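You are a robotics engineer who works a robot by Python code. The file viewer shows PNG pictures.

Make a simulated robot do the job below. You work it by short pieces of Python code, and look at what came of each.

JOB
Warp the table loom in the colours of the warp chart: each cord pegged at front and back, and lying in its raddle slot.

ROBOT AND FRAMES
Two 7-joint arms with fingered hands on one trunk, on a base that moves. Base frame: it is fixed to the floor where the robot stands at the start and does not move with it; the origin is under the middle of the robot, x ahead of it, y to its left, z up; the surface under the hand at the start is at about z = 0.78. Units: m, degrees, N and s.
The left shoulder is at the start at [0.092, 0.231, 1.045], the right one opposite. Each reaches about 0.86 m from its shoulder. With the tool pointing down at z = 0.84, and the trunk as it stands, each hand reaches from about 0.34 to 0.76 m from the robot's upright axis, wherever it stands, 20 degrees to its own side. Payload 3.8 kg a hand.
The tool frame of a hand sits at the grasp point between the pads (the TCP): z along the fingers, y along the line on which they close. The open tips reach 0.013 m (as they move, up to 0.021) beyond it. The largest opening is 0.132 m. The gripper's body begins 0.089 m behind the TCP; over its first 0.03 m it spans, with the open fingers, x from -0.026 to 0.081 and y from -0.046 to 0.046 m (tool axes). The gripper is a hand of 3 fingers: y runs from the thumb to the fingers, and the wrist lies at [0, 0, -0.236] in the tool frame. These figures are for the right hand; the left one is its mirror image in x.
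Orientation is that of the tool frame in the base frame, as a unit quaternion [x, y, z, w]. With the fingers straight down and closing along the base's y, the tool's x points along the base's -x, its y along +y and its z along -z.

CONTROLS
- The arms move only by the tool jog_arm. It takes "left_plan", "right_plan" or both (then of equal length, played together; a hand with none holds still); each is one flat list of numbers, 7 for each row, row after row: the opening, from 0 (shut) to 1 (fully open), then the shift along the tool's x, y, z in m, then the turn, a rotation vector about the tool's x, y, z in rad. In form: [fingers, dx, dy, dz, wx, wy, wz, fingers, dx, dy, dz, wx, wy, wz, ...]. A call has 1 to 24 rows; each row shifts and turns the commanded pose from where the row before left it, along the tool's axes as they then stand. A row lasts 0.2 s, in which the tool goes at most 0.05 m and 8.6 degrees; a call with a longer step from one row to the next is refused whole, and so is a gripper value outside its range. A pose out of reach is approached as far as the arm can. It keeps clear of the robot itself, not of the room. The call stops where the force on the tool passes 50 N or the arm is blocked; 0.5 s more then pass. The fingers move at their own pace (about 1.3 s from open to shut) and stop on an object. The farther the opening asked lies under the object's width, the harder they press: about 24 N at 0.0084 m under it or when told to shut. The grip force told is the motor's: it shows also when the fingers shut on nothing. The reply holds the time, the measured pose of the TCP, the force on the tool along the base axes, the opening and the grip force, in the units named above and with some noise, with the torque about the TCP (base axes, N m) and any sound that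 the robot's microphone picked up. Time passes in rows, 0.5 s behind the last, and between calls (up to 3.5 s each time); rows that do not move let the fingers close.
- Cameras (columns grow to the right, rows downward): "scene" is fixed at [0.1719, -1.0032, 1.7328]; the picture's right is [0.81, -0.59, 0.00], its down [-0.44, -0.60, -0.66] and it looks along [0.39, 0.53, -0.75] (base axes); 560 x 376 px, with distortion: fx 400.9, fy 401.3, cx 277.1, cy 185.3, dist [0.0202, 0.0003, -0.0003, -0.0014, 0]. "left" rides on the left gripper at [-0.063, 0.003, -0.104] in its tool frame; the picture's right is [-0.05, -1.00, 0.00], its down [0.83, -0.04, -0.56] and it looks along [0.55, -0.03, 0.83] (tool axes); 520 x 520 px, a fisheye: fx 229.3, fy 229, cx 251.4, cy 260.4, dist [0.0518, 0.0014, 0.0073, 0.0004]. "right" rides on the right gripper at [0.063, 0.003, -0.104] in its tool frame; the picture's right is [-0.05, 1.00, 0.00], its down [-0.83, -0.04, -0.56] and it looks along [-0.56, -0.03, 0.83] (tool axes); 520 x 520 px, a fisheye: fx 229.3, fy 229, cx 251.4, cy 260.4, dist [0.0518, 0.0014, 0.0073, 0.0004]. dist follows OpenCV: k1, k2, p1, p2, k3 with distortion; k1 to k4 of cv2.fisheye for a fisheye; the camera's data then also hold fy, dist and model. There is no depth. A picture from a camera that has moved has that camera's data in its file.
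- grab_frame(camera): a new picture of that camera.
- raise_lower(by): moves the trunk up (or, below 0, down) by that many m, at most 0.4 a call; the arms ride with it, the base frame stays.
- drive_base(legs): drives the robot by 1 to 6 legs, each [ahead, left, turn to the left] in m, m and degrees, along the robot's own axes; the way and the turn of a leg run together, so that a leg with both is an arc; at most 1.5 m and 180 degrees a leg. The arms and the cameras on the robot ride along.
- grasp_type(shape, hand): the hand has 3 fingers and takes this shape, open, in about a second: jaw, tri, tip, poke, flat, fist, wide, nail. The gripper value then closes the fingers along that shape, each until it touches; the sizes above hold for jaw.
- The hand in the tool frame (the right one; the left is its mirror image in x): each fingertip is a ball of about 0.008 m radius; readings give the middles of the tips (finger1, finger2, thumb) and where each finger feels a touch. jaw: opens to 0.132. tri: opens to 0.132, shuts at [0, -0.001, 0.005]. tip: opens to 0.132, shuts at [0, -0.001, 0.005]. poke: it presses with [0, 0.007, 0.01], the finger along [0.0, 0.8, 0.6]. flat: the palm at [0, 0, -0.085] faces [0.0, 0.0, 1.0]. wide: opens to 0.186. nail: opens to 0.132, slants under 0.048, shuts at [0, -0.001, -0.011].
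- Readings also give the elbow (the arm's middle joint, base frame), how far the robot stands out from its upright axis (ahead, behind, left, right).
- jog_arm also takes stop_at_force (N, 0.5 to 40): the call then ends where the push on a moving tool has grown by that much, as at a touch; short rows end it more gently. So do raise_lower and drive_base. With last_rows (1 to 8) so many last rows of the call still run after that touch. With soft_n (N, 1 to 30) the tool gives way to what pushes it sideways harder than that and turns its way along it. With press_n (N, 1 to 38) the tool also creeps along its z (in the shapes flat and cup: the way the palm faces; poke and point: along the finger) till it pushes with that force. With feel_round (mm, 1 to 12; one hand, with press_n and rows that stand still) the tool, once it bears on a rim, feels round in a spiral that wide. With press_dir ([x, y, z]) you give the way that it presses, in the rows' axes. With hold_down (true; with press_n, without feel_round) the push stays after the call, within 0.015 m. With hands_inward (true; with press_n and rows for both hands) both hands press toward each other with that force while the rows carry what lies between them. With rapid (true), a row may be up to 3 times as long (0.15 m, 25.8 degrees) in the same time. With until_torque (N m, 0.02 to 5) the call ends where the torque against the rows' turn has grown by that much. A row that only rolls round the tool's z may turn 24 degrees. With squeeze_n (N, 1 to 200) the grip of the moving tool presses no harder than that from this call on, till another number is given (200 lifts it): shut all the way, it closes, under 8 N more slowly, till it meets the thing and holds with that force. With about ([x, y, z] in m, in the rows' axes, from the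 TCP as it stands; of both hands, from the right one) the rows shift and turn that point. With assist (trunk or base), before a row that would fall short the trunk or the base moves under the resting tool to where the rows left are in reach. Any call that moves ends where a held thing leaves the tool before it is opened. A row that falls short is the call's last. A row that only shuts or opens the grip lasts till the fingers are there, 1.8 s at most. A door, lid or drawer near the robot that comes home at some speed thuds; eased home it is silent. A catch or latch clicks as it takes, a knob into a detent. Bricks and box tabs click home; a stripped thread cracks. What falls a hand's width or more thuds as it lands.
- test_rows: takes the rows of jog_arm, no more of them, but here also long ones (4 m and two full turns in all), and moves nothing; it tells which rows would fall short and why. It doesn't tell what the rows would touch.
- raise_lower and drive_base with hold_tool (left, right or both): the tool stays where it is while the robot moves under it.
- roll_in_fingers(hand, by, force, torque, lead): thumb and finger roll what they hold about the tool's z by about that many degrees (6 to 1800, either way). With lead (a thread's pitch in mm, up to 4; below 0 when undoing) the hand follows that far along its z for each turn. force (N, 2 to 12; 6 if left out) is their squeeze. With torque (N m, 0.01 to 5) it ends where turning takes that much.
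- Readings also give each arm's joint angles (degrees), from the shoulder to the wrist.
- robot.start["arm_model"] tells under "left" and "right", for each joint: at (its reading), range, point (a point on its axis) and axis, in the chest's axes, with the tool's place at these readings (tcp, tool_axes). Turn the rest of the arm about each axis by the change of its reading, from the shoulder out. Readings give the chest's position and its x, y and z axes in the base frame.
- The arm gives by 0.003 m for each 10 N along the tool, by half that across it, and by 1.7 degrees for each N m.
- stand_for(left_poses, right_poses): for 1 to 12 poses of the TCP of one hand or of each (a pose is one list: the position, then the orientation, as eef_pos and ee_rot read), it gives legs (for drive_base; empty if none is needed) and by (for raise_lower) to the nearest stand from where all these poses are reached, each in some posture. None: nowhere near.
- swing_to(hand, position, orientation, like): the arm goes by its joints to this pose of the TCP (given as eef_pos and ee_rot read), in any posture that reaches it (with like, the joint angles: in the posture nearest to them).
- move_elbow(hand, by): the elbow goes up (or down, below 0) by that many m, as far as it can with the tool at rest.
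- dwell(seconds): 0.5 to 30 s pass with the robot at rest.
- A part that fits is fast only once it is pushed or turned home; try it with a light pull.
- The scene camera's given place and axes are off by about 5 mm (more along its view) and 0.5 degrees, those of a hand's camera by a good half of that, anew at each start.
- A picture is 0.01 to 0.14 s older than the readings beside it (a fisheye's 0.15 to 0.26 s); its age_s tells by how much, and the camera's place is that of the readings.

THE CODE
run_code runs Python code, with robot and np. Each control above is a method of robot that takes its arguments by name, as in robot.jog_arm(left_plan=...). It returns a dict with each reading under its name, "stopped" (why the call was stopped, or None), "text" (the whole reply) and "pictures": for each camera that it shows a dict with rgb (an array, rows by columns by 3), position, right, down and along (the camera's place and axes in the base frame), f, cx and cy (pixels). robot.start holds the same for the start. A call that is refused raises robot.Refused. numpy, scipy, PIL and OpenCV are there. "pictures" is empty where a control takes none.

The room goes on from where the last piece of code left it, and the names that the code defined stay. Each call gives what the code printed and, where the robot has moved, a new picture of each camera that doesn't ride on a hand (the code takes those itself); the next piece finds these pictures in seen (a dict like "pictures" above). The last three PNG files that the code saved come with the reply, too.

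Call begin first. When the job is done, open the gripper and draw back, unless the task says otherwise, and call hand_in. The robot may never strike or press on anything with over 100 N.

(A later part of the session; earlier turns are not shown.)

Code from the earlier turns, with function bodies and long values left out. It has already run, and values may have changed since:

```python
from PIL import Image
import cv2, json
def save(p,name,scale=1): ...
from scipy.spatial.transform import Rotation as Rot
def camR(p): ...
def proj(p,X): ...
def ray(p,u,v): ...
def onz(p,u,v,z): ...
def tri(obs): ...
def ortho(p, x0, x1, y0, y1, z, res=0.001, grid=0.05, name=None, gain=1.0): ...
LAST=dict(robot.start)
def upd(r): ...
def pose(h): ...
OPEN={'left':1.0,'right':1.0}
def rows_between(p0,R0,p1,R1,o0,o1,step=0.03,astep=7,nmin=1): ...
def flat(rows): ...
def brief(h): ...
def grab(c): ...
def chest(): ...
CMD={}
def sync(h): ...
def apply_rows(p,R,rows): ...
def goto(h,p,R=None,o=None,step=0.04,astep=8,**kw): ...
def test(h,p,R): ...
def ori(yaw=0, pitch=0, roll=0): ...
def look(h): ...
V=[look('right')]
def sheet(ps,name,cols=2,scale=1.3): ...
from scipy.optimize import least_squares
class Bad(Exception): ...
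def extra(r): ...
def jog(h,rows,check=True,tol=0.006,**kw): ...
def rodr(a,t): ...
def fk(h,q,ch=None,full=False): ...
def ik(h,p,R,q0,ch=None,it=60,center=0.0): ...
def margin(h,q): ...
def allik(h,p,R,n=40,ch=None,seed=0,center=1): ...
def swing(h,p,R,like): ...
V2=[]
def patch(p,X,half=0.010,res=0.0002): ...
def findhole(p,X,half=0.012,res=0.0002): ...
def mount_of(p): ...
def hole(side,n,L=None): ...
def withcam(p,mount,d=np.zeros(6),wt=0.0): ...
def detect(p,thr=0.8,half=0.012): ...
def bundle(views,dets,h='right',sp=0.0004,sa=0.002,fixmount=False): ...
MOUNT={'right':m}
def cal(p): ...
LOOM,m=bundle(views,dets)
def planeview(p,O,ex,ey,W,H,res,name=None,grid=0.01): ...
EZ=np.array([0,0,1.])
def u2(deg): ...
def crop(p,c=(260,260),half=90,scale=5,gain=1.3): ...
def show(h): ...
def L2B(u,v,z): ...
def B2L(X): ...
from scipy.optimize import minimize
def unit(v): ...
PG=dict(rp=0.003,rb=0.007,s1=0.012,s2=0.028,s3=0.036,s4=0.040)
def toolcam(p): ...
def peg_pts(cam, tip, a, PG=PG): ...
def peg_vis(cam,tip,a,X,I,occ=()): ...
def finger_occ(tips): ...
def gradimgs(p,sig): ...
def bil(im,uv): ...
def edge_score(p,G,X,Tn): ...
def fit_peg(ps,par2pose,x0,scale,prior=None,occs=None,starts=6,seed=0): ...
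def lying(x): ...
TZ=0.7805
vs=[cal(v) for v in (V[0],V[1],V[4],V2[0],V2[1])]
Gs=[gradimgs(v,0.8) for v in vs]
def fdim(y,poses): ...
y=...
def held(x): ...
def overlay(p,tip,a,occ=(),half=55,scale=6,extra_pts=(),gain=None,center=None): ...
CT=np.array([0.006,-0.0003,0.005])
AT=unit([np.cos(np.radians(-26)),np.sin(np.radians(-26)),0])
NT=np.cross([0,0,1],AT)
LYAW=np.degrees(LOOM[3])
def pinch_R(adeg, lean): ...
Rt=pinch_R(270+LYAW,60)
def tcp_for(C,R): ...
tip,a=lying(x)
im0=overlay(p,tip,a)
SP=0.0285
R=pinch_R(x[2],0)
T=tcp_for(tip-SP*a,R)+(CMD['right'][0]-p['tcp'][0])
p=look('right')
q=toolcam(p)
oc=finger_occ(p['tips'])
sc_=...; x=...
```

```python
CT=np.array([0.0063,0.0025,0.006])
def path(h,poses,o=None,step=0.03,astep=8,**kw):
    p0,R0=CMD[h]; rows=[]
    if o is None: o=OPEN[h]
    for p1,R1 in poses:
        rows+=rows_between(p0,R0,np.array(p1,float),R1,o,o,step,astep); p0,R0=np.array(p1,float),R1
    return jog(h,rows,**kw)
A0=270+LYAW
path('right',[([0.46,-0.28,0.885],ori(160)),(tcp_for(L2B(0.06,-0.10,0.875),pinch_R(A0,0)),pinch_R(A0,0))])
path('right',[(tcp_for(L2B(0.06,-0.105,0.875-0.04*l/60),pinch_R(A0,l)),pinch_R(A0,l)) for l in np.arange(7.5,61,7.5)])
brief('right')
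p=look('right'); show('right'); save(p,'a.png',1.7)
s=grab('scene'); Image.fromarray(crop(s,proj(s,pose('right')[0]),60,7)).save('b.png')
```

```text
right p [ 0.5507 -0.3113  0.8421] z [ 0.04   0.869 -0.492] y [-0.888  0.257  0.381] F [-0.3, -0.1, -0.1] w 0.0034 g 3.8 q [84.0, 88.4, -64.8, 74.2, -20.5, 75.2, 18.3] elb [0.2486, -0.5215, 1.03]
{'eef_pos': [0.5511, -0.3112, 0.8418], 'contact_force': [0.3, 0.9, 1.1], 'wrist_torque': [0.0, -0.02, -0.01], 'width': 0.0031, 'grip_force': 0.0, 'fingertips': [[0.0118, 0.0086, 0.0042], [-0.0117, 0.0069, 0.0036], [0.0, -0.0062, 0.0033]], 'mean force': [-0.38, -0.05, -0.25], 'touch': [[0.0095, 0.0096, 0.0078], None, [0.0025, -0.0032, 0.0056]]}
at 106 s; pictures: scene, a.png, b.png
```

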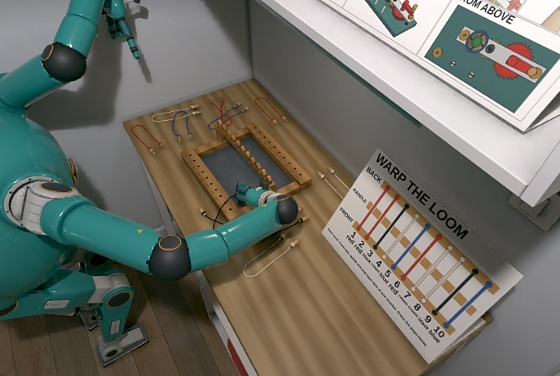

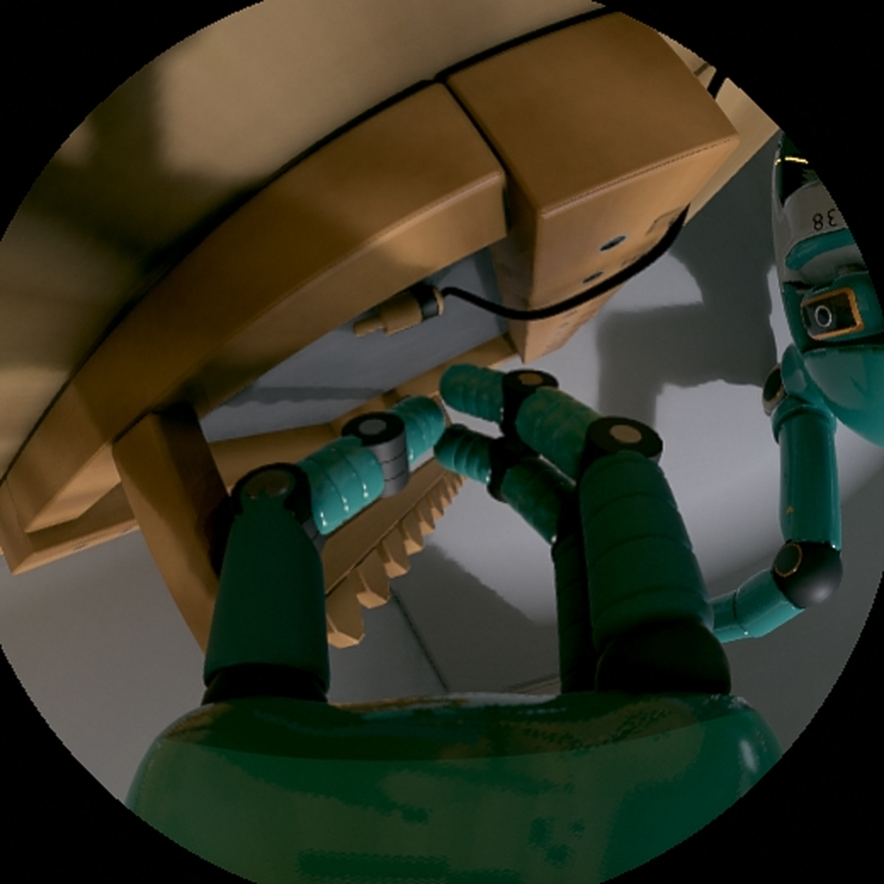

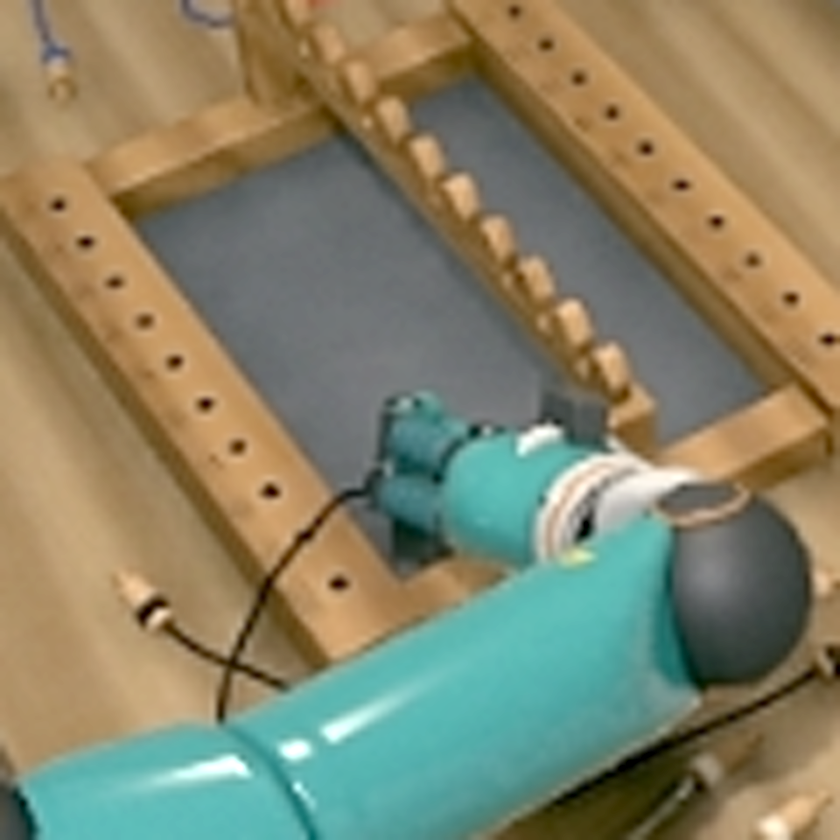

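```python
def upd(r):
    for h in('left','right'):
        if h+'_eef_pos' in r: LAST.pop(h+'_touch',None); LAST.pop(h+'_mean force',None)
    for k,v in r.items():
        if k not in('pictures',): LAST[k]=v
    return r
OPEN['right']=0.1
path('right',[(tcp_for(L2B(0.06,-0.105,0.88-0.04*l/60),pinch_R(A0,l)),pinch_R(A0,l)) for l in (45,30,15,0)])
goto('right',L2B(0.04,-0.10,0.875),ori(178))
upd(robot.grasp_type(shape='nail',hand='right')); jog('right',[[0.2,0,0,0,0,0,0]]*3)
p=cal(look('right')); save(p,'a.png',1.7); show('right')
ortho(p,0.36,0.62,-0.45,-0.19,TZ+0.009,res=0.0003,grid=0.02,name='b.png',gain=1.3)
```

```text
{'eef_pos': [0.5267, -0.3022, 0.8773], 'contact_force': [0.1, -0.8, 0.1], 'wrist_torque': [0.01, 0.02, -0.03], 'width': 0.027, 'grip_force': 0.0, 'fingertips': [[0.0117, 0.022, -0.0109], [-0.0112, 0.0209, -0.0106], [0.0003, -0.0231, -0.0122]], 'mean force': [0.24, -0.13, -0.18]}
at 115 s; pictures: scene, a.png, b.png
```

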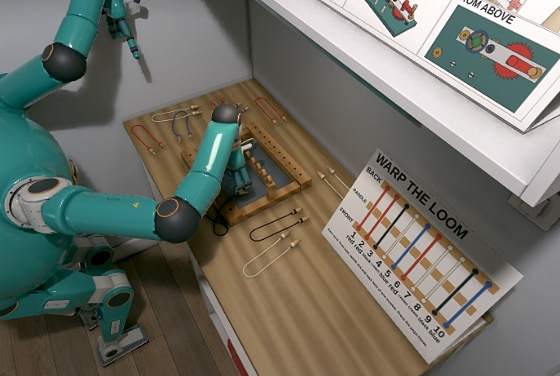

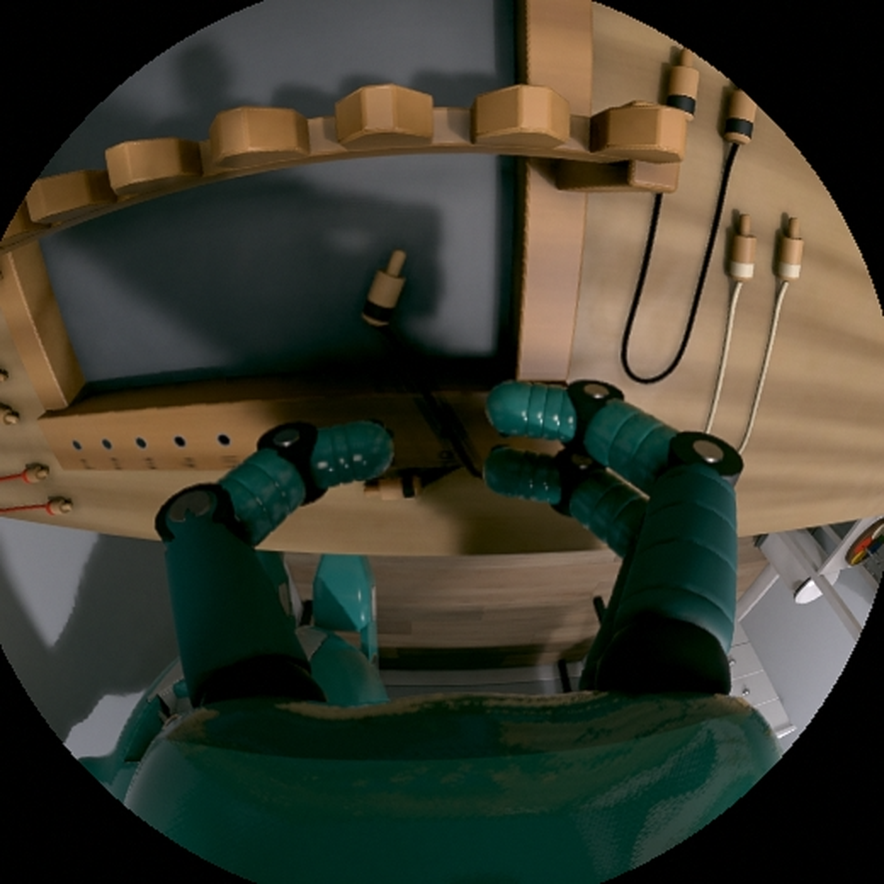

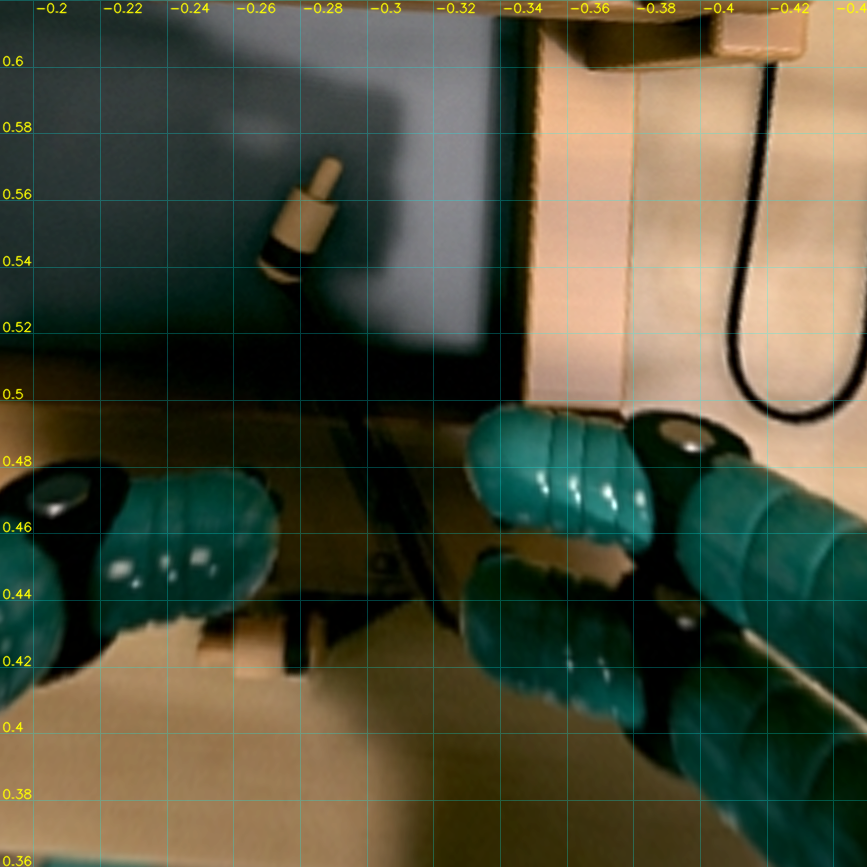

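```python
def lying_z(z): return lambda x:(np.array([x[0],x[1],z+0.0065])+0.02*u2(x[2]),u2(x[2]))
def wocc(p): return [(p['tcp'][0]+p['tcp'][1].apply(c),r_) for c,r_ in finger_occ(p['tips'])]
pa=p
upd(robot.grasp_type(shape='tip',hand='right')); jog('right',[[0.165,0,0,0,0,0,0]]*3)
CT=np.array([0.006,-0.0003,0.005])
R=pinch_R(360-27,0)
goto('right',[0.545,-0.275,0.84],R)
pb=cal(look('right'))
f3=lambda x:(np.array([x[0],x[1],x[3]])+0.02*u2(x[2]),u2(x[2]))
x,sc_=fit_peg([pa,pb],f3,[0.554,-0.281,-27,0.79],[0.002,0.002,4,0.002],occs=[(),wocc(pb)]); print(x,sc_)
sheet([overlay(pa,*f3(x)),overlay(pb,*f3(x),wocc(pb))],'a.png',scale=1)
```

```text
[  0.5549  -0.2813 -26.9322   0.7953] 1.4279875868317835
at 122 s; pictures: scene, a.png
```

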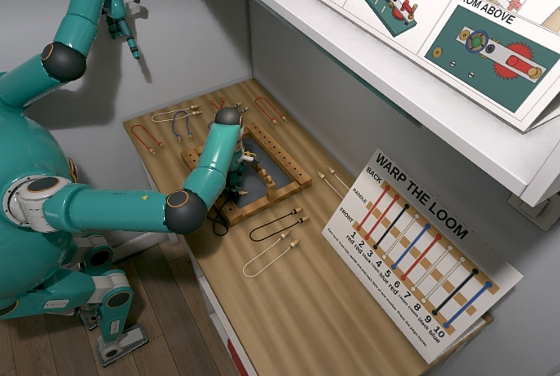

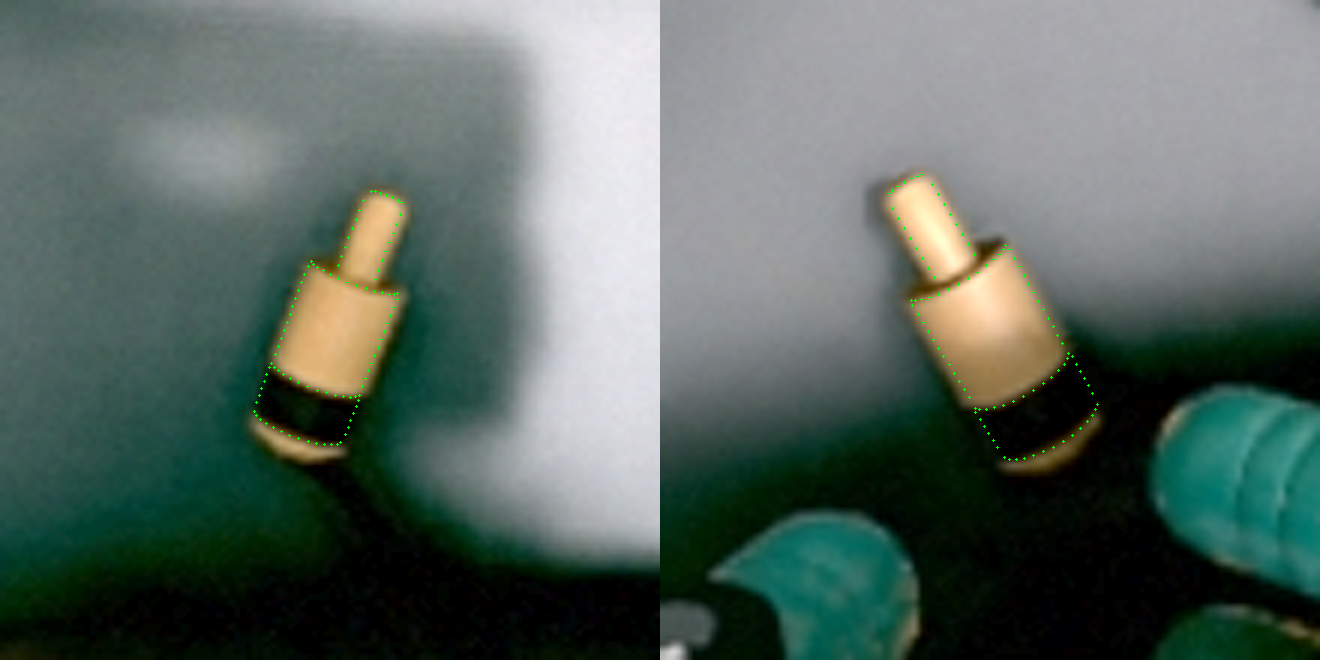

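```python
goto('right',[0.53,-0.275,0.88],ori(60))
pc=cal(look('right'))
upd(robot.grasp_type(shape='nail',hand='right')); jog('right',[[0.18,0,0,0,0,0,0]]*3)
goto('right',[0.55,-0.279,0.84],ori(-22)); brief('right')
pd=cal(look('right'))
def f5(x):
    a=np.cos(np.radians(x[4]))*u2(x[2])-np.sin(np.radians(x[4]))*EZ
    return np.array([x[0],x[1],x[3]])+0.02*a,a
x,sc_=fit_peg([pa,pb,pc],f5,[0.555,-0.281,-27,0.794,5],[0.001,0.001,3,0.002,4],occs=[(),wocc(pb),wocc(pc)],starts=4); print(x,sc_)
sheet([overlay(pc,*f5(x),wocc(pc)),overlay(pd,*f5(x),half=80,scale=4)],'a.png',scale=1)
```

```text
right p [ 0.5488 -0.2782  0.8418] z [ 0.004  0.001 -1.   ] y [0.375 0.927 0.003] F [-0.4, 0.5, -0.9] w 0.0242 g 0.1 q [110.2, 77.3, -74.0, 96.6, -82.7, 88.2, 156.8] elb [0.3159, -0.4681, 1.0836]
[  0.5543  -0.2805 -27.2586   0.7921  -1.3335] 1.401727480347519
at 131 s; pictures: scene, a.png
```

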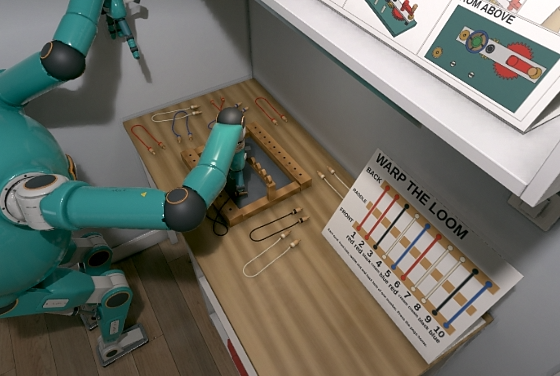

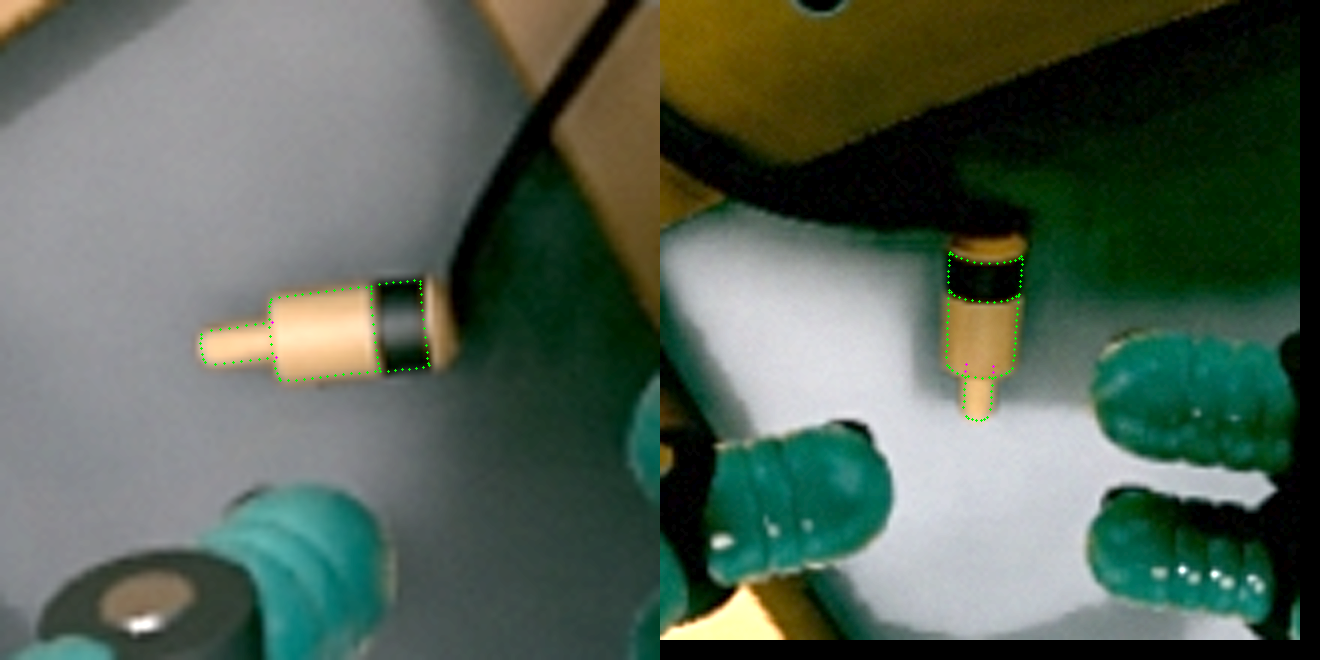

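```python
tip,a=f5(x); C=tip-0.026*a
R=ori(-27)
goto('right',[C[0],C[1],0.805],R)
r=goto('right',[C[0],C[1],0.780],R,step=0.003,stop_at_force=2.5); show('right')
p1=look('right')
r=jog('right',[[0.0,0,0,0,0,0,0]]*5,squeeze_n=6,press_n=3); show('right')
p2=look('right')
P0=CMD['right'][0]
goto('right',P0+[0,0,0.02],R,step=0.007); 
p3=look('right'); show('right')
robot.dwell(seconds=15); p4=look('right'); show('right')
sheet([crop(p_,(255,245),60,6,2.0) for p_ in (p1,p2,p3,p4)],'a.png',scale=0.8)
```

```text
stopped in row 9 (right hand): the force on the tool changed by as much as was asked; the commanded pose now lies on the row's line, as far along as the tool got
{'eef_pos': [0.5484, -0.2772, 0.7825], 'contact_force': [-0.9, -0.1, 0.9], 'wrist_torque': [-0.04, 0.0, 0.04], 'width': 0.024, 'grip_force': 0.1, 'fingertips': [[0.0114, 0.0198, -0.0109], [-0.0109, 0.0197, -0.011], [0.0001, -0.021, -0.0118]], 'touch': [None, None, [0.0005, -0.0214, -0.0037]]}
{'eef_pos': [0.5487, -0.2779, 0.7815], 'contact_force': [1.0, 1.0, 3.3], 'wrist_torque': [0.07, -0.01, 0.02], 'width': 0.0114, 'grip_force': 6.3, 'fingertips': [[0.0122, 0.0116, -0.0116], [-0.0122, 0.0121, -0.0124], [-0.0002, -0.0153, -0.0137]], 'mean force': [-0.02, 0.45, 2.88], 'touch': [[0.0104, 0.0095, -0.0078], [-0.0106, 0.0095, -0.0085], [-0.0004, -0.0082, -0.0114]]}
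{'eef_pos': [0.5476, -0.2769, 0.8015], 'contact_force': [-0.1, -0.1, 0.0], 'wrist_torque': [0.03, -0.01, 0.02], 'width': 0.0094, 'grip_force': 4.6, 'fingertips': [[0.0112, 0.0111, -0.0114], [-0.0115, 0.0122, -0.0105], [-0.0003, -0.0148, -0.0124]], 'mean force': [0.45, -0.06, -0.39], 'touch': [[0.0088, 0.0056, -0.01], [-0.0111, 0.0045, -0.01], [0.0002, -0.0084, -0.0101]]}
{'eef_pos': [0.5476, -0.2768, 0.8014], 'contact_force': [-0.1, -0.3, -0.5], 'wrist_torque': [-0.02, 0.02, 0.0], 'width': 0.0094, 'grip_force': 4.1, 'fingertips': [[0.0123, 0.012, -0.0099], [-0.0115, 0.0122, -0.0105], [-0.0003, -0.0148, -0.0124]], 'mean force': [-0.09, -0.25, -0.14], 'touch': [[0.0081, 0.0059, -0.0096], [-0.0109, 0.0048, -0.0099], [0.0006, -0.0086, -0.0104]]}
at 154 s; pictures: scene, a.png
```

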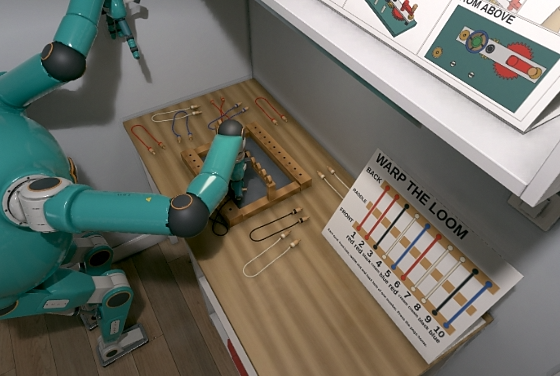

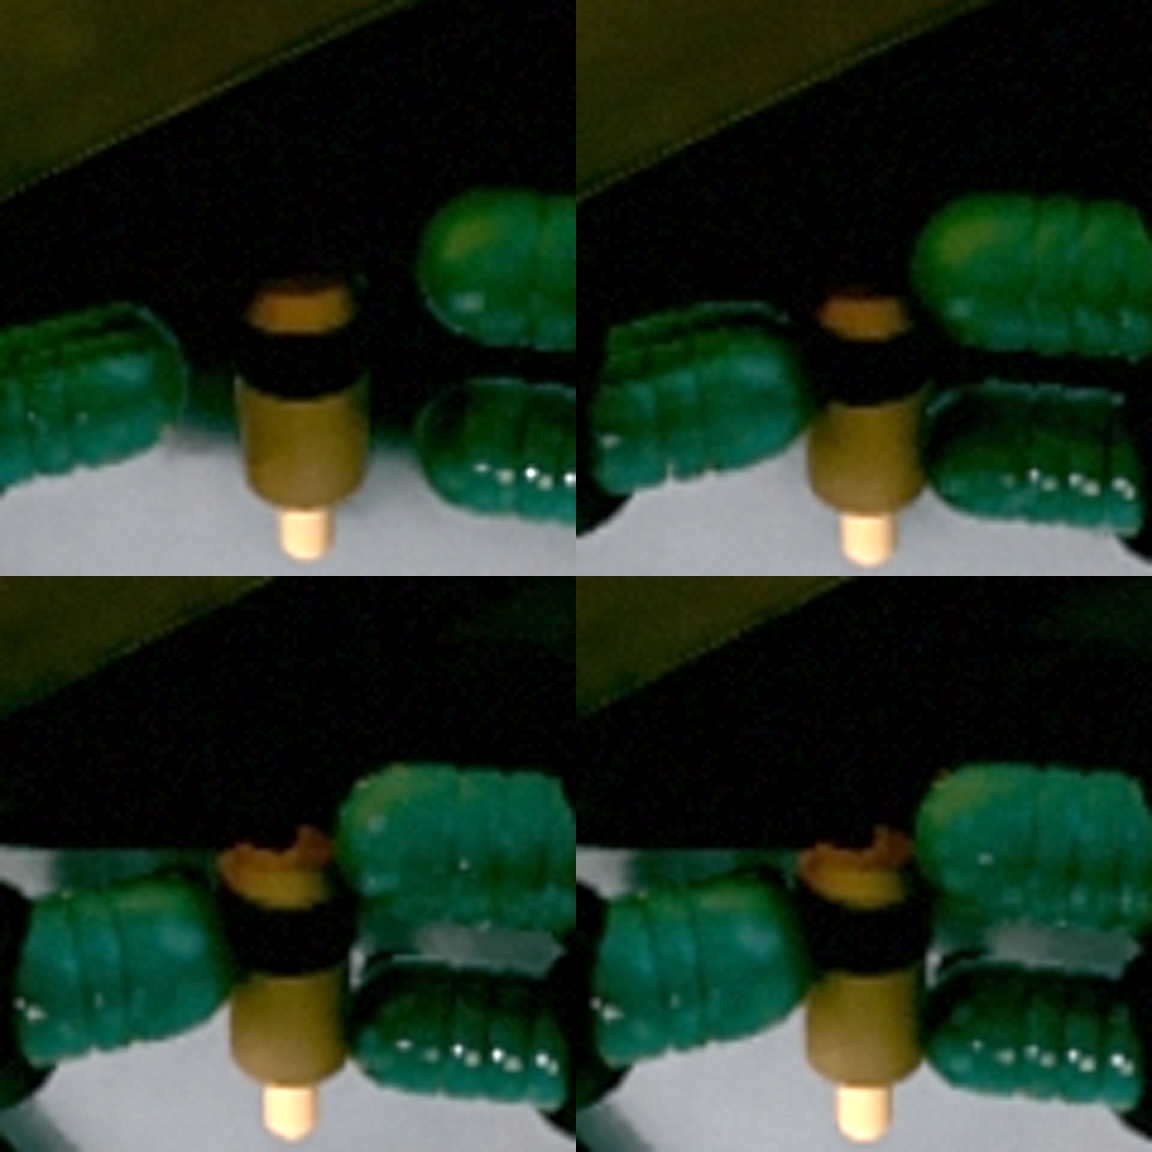

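```python
def nail_occ(tips):
    o=[]
    for t,sg in zip(tips,(1,1,-1)):
        for k in np.linspace(0,0.03,7): o.append((t+k*np.array([0,sg*0.97,-0.25]),0.0078+0.05*k))
    return o
def heldN(x):  # x: point at s=26 (3), yaw, dip
    a=np.array([-np.cos(np.radians(x[4]))*np.cos(np.radians(x[3])),np.cos(np.radians(x[4]))*np.sin(np.radians(x[3])),np.sin(np.radians(x[4]))])
    return np.array(x[:3])+0.026*a,a
ims=[]
for p_ in (p3,p4):
    q=toolcam(p_); oc=nail_occ(p_['tips'])
    x,sc_=fit_peg([q],heldN,[0,-0.001,-0.0105,0,0],[0.001,0.001,0.0005,2,3],occs=[oc],prior=lambda x:0.01*((x[2]+0.0105)/0.001)**2+0.01*(x[4]/4)**2); print(x,sc_)
    ims.append(overlay(q,*heldN(x),oc,extra_pts=p_['tips']))
sheet(ims,'a.png',scale=1)
def horiz(az):
    z=u2(az); x=EZ; return Rot.from_matrix(np.array([x,np.cross(z,x),z]).T)
for n in (3,8,10):
  for az in (0,20,40,60):
    R_=horiz(az); T_=hole('F',n)+0.02*EZ+R_.apply([0,0,0.0105])
    sol=allik('right',T_,R_,n=14)
    print(n,az,[(q.round().astype(int).tolist(),round(margin('right',q))) for q in sol[:3]])
```

```text
[-0.0007 -0.001  -0.0104 -3.0523 -1.8642] 1.2114816566377051
[-0.0007 -0.0008 -0.0105 -4.4134 -2.2254] 1.168126410761801
3 0 [([23, 11, -26, 136, -48, -49, 131], 8), ([32, 26, -36, 137, 129, 63, -34], 7), ([90, 54, -98, 138, -35, -111, -167], 4)]
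3 20 [([20, 22, -15, 139, -8, -34, 113], 5), ([45, 62, -49, 140, 138, 57, -4], 4), ([75, 71, -85, 141, -46, -75, -165], 3)]
3 40 [([22, 32, -4, 132, -128, 27, -109], 12), ([22, 37, -7, 133, 46, -23, 80], 11), ([28, 58, -21, 133, -15, -15, 152], 11)]
3 60 [([28, 38, 1, 120, -79, 40, -145], 24), ([28, 42, -1, 120, 104, -36, 33], 24), ([60, 85, -60, 122, -118, -24, -86], 22)]
8 0 [([10, 22, 2, 141, -16, -34, 123], 3), ([11, 10, 7, 141, 1, -32, 99], 3), ([19, 64, -23, 142, 136, 59, -2], 2)]
8 20 [([7, 79, -12, 135, 121, 34, 29], 9), ([7, 33, 13, 135, 44, -21, 83], 9), ([9, 27, 16, 135, -127, 26, -109], 9)]
8 40 [([4, 82, -4, 122, 56, 22, 99], 22), ([7, 90, -12, 122, -111, -30, -91], 22), ([11, 39, 20, 123, 106, -35, 32], 21)]
8 60 [([23, 39, 24, 107, 120, -63, 22], 37), ([50, 100, -60, 109, 42, 50, 120], 35), ([54, 100, -64, 109, -137, -51, -61], 27)]
10 0 [([6, 73, -11, 139, 133, 53, 13], 5), ([8, 19, 16, 139, 11, -28, 103], 5), ([12, 6, 23, 139, -149, 34, -105], 5)]
10 20 [([-7, 81, 2, 129, -77, -29, -128], 15), ([-6, 69, 8, 129, 105, 17, 44], 15), ([1, 45, 17, 129, -112, 10, -110], 15)]
10 40 [([-6, 95, -3, 114, 58, 40, 104], 30), ([-5, 99, -7, 114, -117, -43, -79], 30), ([12, 36, 30, 116, 113, -47, 26], 28)]
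10 60 [([48, 102, -61, 100, 39, 61, 125], 44), ([23, 41, 30, 99, 124, -72, 18], 40), ([45, 102, -58, 100, -141, -61, -55], 23)]
at 154 s; pictures: a.png
```

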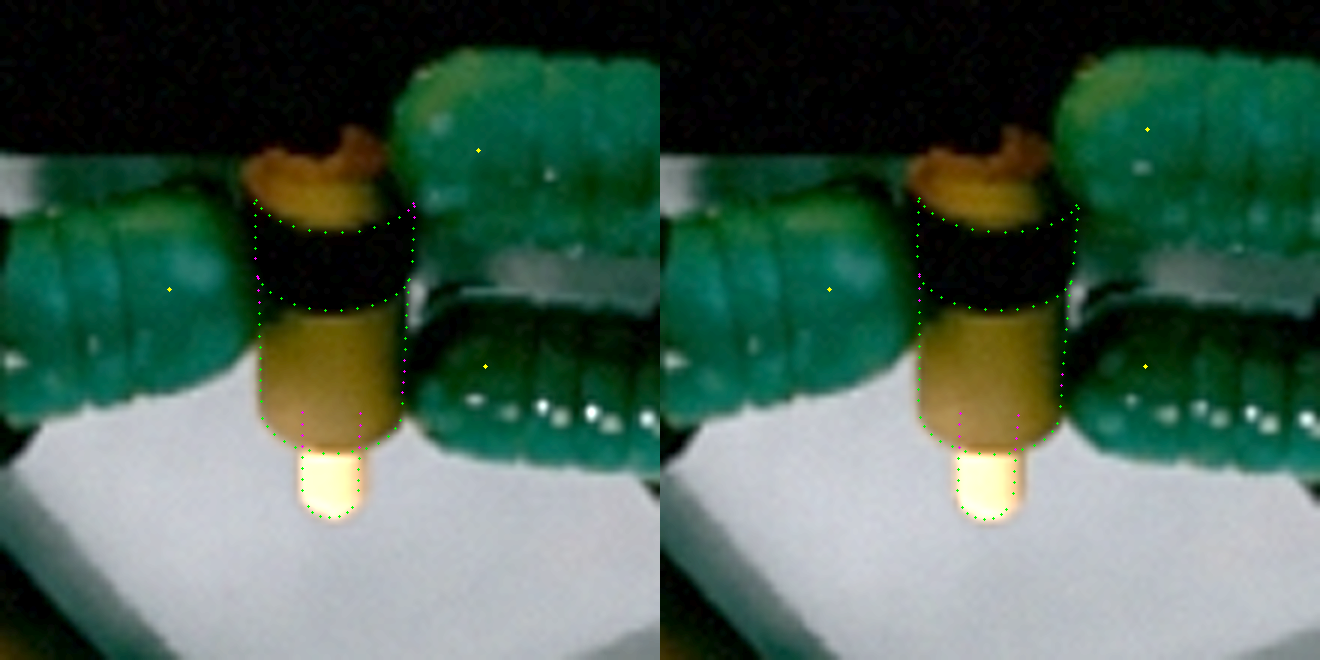

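```python
PEG=heldN([-0.0007,-0.0009,-0.0105,-3.5,0])
def upright_R(az,a_t):
    R0=horiz(az); w=R0.apply(a_t); ax=np.cross(w,-EZ); s=np.linalg.norm(ax)
    return Rot.from_rotvec(ax/s*np.arcsin(s))*R0 if s>1e-9 else R0
def tip_at(X,R,peg): return np.array(X)-R.apply(peg[0])
jog('right',[[0,0,0,0,0,0,0]]*2,squeeze_n=8)
goto('right',[0.545,-0.277,0.87],ori(-27),step=0.015)
goto('right',[0.50,-0.28,0.88],ori(45))
Rh=upright_R(45,PEG[1])
path('right',[([0.49,-0.277,0.885],ori(45,-45)),(tip_at(hole('F',8)+0.035*EZ,Rh,PEG),Rh)]); brief('right')
goto('right',tip_at(hole('F',8)+0.015*EZ,Rh,PEG),Rh,step=0.01); brief('right')
p=look('right'); show('right'); save(p,'a.png',1.7)
s=grab('scene'); Image.fromarray(crop(s,proj(s,pose('right')[0]),70,6)).save('b.png')
```

```text
right p [ 0.4965 -0.2673  0.8815] z [ 0.711  0.703 -0.009] y [ 0.702 -0.71   0.062] F [-0.3, -0.1, -0.5] w 0.0083 g 5.6 q [76.4, 110.4, -87.9, 126.0, 72.6, 43.8, 90.6] elb [0.1502, -0.5453, 1.0974]
right p [ 0.4967 -0.2663  0.8611] z [ 0.709  0.705 -0.007] y [ 0.704 -0.708  0.066] F [0.8, 0.1, 0.6] w 0.0083 g 5.9 q [74.7, 107.5, -88.8, 124.0, 72.5, 45.7, 88.3] elb [0.1619, -0.5481, 1.0839]
{'eef_pos': [0.4967, -0.2664, 0.8611], 'contact_force': [-0.1, -0.2, 1.1], 'wrist_torque': [-0.01, -0.02, 0.0], 'width': 0.0083, 'grip_force': 6.0, 'fingertips': [[0.0125, 0.011, -0.0105], [-0.0118, 0.0107, -0.0116], [-0.0003, -0.0148, -0.0124]], 'mean force': [-0.08, 0.18, 0.15], 'touch': [[0.0075, 0.0059, -0.0103], [-0.0116, 0.0051, -0.0102], [-0.0006, -0.008, -0.0104]]}
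at 166 s; pictures: scene, a.png, b.png
```

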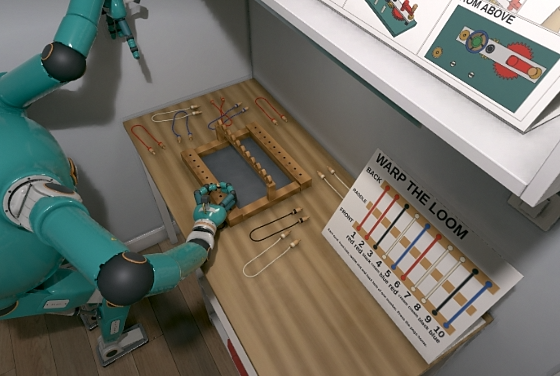

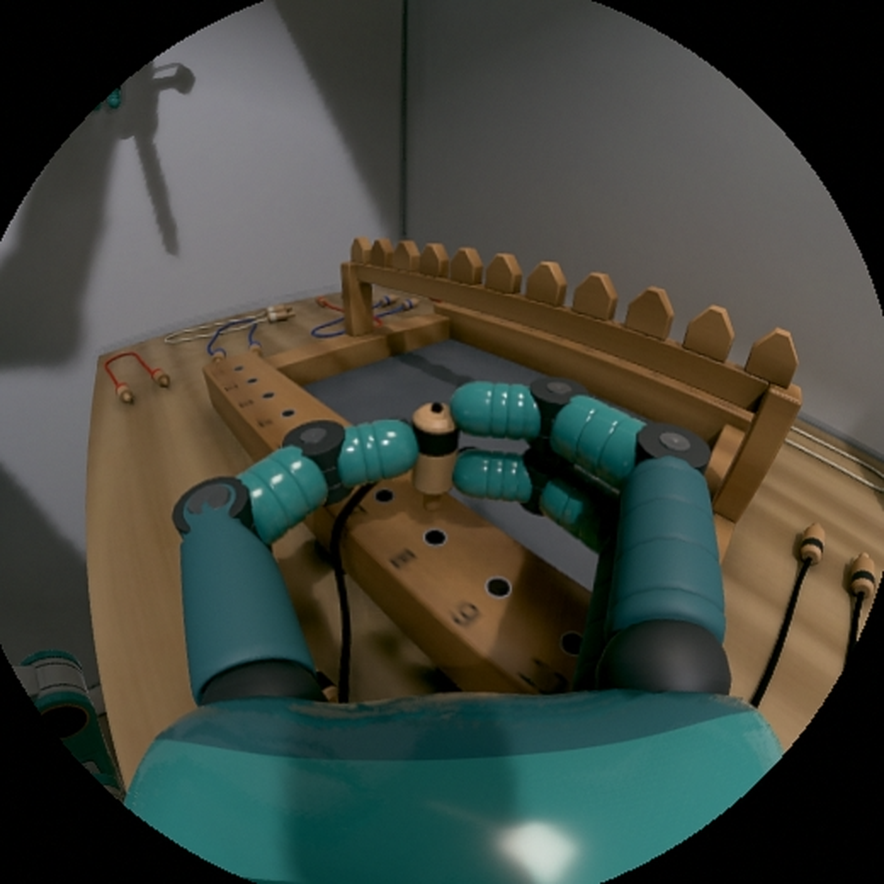

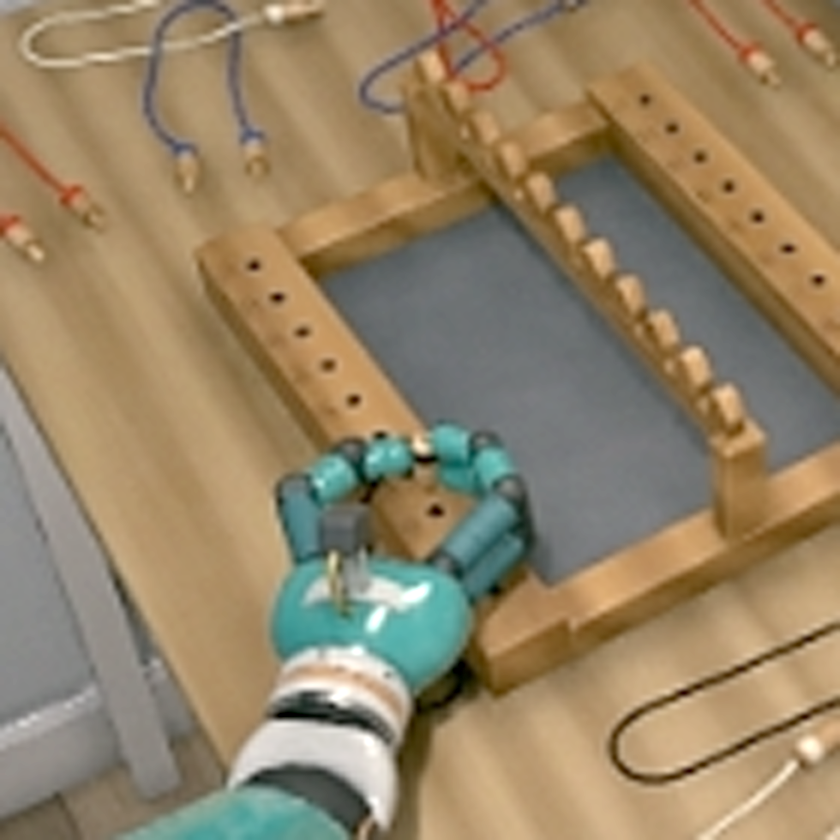

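```python
def loomfix(p,sides='FB',thr=0.8,verbose=True,sp=0.001):
    # how far the hand really is from where its reading says, in the loom model's terms
    pc=cal(p); D=[d for d in detect(pc,thr,half=0.0095) if d[0] in sides and np.linalg.norm(hole(d[0],d[1])-pc['position'])<0.3]
    if not D: print('no holes seen'); return np.zeros(6),D
    def res(d):
        q=withcam(p,MOUNT[p['hand']],d)
        return np.r_[d[:3]/sp,d[3:]/0.002,((proj(q,np.array([hole(a[0],a[1]) for a in D]))-np.array([a[2] for a in D]))/0.35).ravel()]
    s=least_squares(res,np.zeros(6),loss='soft_l1',x_scale=0.001)
    if verbose: print('holes',[a[0]+str(a[1]) for a in D],'d mm',(s.x[:3]*1000).round(1),'deg',np.degrees(s.x[3:]).round(2),'rms px %.2f'%(0.35*np.sqrt(np.mean(s.fun[6:]**2))))
    return s.x,D
def truepose(p,d): return p['tcp'][0]+d[:3],Rot.from_rotvec(d[3:])*p['tcp'][1]
def fitN(p,x0=(0,-0.001,-0.0105,-2,0)):
    q=toolcam(p); oc=nail_occ(p['tips'])
    x,sc_=fit_peg([q],heldN,x0,[0.001,0.001,0.0005,2,2],occs=[oc],prior=lambda x:0.02*((x[2]+0.0105)/0.001)**2+0.02*(x[4]/3)**2)
    print('in hand',(x[:3]*1000).round(1),x[3:].round(1),'score %.2f'%sc_); return x,q,oc
x,q,oc=fitN(p); PEG=heldN(x)
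d,D=loomfix(p); t_,R_=truepose(p,d)
print('tip - hole mm',(t_+R_.apply(PEG[0])-hole('F',8))*1000,'axis',R_.apply(PEG[1]))
Image.fromarray(overlay(q,*PEG,oc,half=60,scale=7,extra_pts=[R_.inv().apply(hole('F',n)-t_) for n in (7,8,9)]+[R_.inv().apply(hole('F',8)+0.015*EZ-t_)])).save('a.png')
```

```text
in hand [ -1.1  -0.4 -10. ] [-3.3 -0.3] score 1.35
holes ['F4', 'F7', 'F8', 'F9'] d mm [-0.3  0.3  0.5] deg [0.01 0.   0.01] rms px 0.04
tip - hole mm [ 0.6972  1.4383 13.4784] axis [-0.0028 -0.015  -0.9999]
at 166 s; pictures: a.png
```

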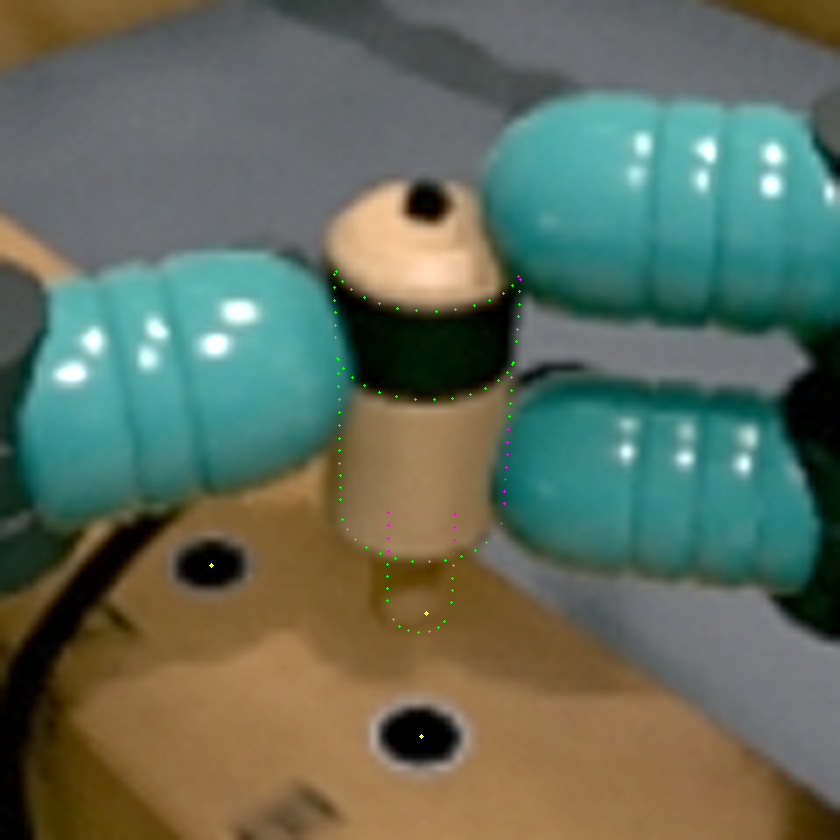

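```python
GRP=np.r_[[0]*4,[1]*4,[2]*4,[3]*4,[4]*6,[5]*6,[6]*6,[7]*6,[8]*6,[9]*6,[10]*5,[11]*4,[12]*5,[13]*5,[14]*4,[15]*5,[16]*5,[17]*4,[18]*5,[19]*7]
GW=np.ones(20); GW[:4]=2.0
def edge_group(p,G,X,Tn,ok):
    uv=proj(p,np.vstack([X,X+1e-4*Tn])); n=len(X); t=uv[n:]-uv[:n]; uv=uv[:n]; t/=np.linalg.norm(t,axis=1)[:,None]+1e-12
    g=(bil(G[0],uv)*(-t[:,1:2])+bil(G[1],uv)*t[:,0:1])*ok[:,None]
    cnt=np.bincount(GRP,ok,20); m=np.stack([np.bincount(GRP,g[:,k],20) for k in range(3)],1)/np.maximum(cnt,1)[:,None]
    return (np.log(1+np.linalg.norm(m,axis=1)/0.08)*cnt*GW).sum()*0.5,(cnt*GW).sum()
def fit_peg(ps,par2pose,x0,scale,prior=None,occs=None,starts=6,seed=0):
    rs=np.random.RandomState(seed); x0=np.array(x0,float); scale=np.array(scale,float)
    occs=occs or [()]*len(ps)
    Gs={s:[gradimgs(p,s) for p in ps] for s in (1.5,0.8)}
    def run(x,sig,stp):
        tip,a=par2pose(x); oks=[]
        for p,oc in zip(ps,occs):
            X,Tn,I=peg_pts(p['position'],tip,a); oks.append(peg_vis(p['position'],tip,a,X,I,oc))
        def f(y):
            tip,a=par2pose(x+y*scale); tot=0;n=0
            for p,G,ok in zip(ps,Gs[sig],oks):
                X,Tn,I=peg_pts(p['position'],tip,a); s_,n_=edge_group(p,G,X,Tn,ok); tot+=s_; n+=n_
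            return -tot/max(n,1)+(prior(x+y*scale) if prior else 0)
        s=minimize(f,np.zeros(len(x)),method='Nelder-Mead',options=dict(initial_simplex=np.vstack([np.zeros(len(x)),stp*np.eye(len(x))]),xatol=0.02,fatol=1e-4,maxfev=300))
        return x+s.x*scale,s.fun
    res=sorted([run(x0+(i>0)*rs.randn(len(x0))*scale,1.5,0.8) for i in range(starts)],key=lambda r:r[1])
    res=sorted([run(r[0],0.8,0.4) for r in res[:3]],key=lambda r:r[1])
    return res[0][0],-res[0][1]
PG.update(rp=0.0029,rb=0.0066)
ims=[]
for p_ in (p,p3,p4):
    x,q,oc=fitN(p_); ims.append(overlay(q,*heldN(x),oc,half=40,scale=6))
    if p_ is p: PEG=heldN(x)
sheet(ims,'a.png',cols=3,scale=1)
```

```text
in hand [ -0.4  -0.1 -10.4] [0.3 0.2] score 1.35
in hand [ -0.4  -0.9 -10.6] [-2.9 -1.5] score 1.43
in hand [ -0.4  -1.1 -10.5] [-3.6 -2.1] score 1.39
at 166 s; pictures: a.png
```

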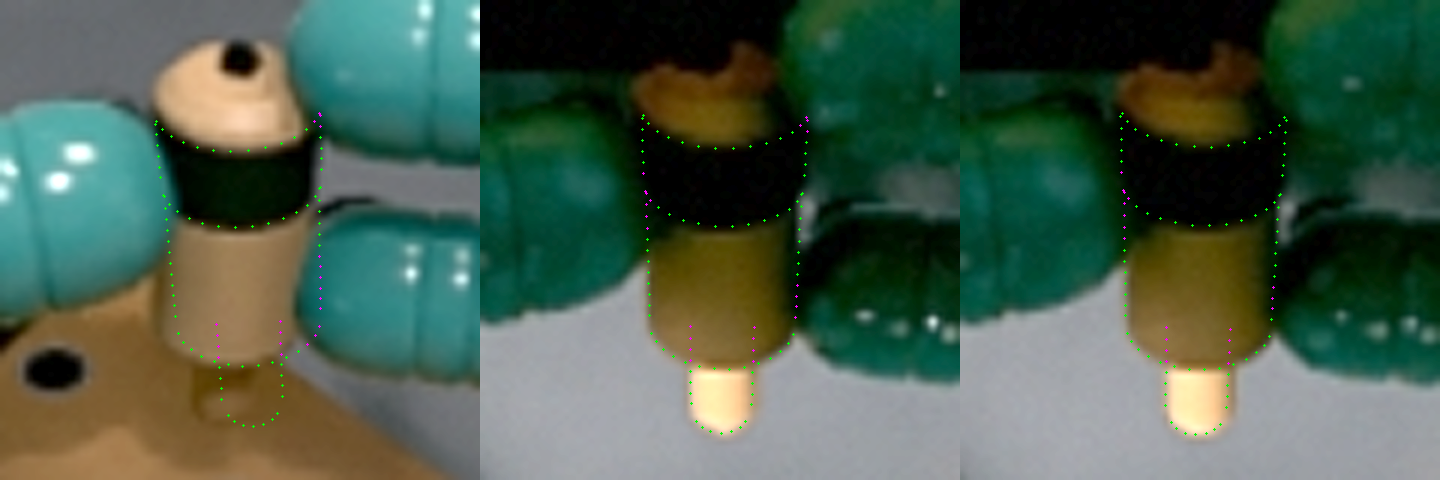

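```python
goto('right',tip_at(hole('F',8)+0.042*EZ,Rh,PEG),Rh,step=0.01)
p=look('right'); x,q,oc=fitN(p,(-0.0005,-0.0005,-0.0105,-5,0)); PEG=heldN(x); im0=overlay(q,*PEG,oc,half=50,scale=6)
Rh=upright_R(45,PEG[1])
goto('right',tip_at(hole('F',8)+0.004*EZ,Rh,PEG),Rh,step=0.01)
p=look('right'); d,D=loomfix(p); t_,R_=truepose(p,d)
err=t_+R_.apply(PEG[0])-hole('F',8); print('tip - hole mm',err*1000,'axis',R_.apply(PEG[1]))
im1=overlay(toolcam(p),*PEG,oc,half=50,scale=6,extra_pts=[R_.inv().apply(hole('F',n)-t_) for n in (7,8,9)])
sheet([im0,im1],'a.png',scale=1)
```

```text
in hand [ -0.6  -0.8 -10.4] [-5.4  0.1] score 1.58
holes ['F5', 'F8', 'F9'] d mm [0.2 1.2 1. ] deg [-0.02  0.    0.02] rms px 0.16
tip - hole mm [-0.9399  2.1798  3.2467] axis [-0.0002 -0.0014 -1.    ]
at 170 s; pictures: scene, a.png
```

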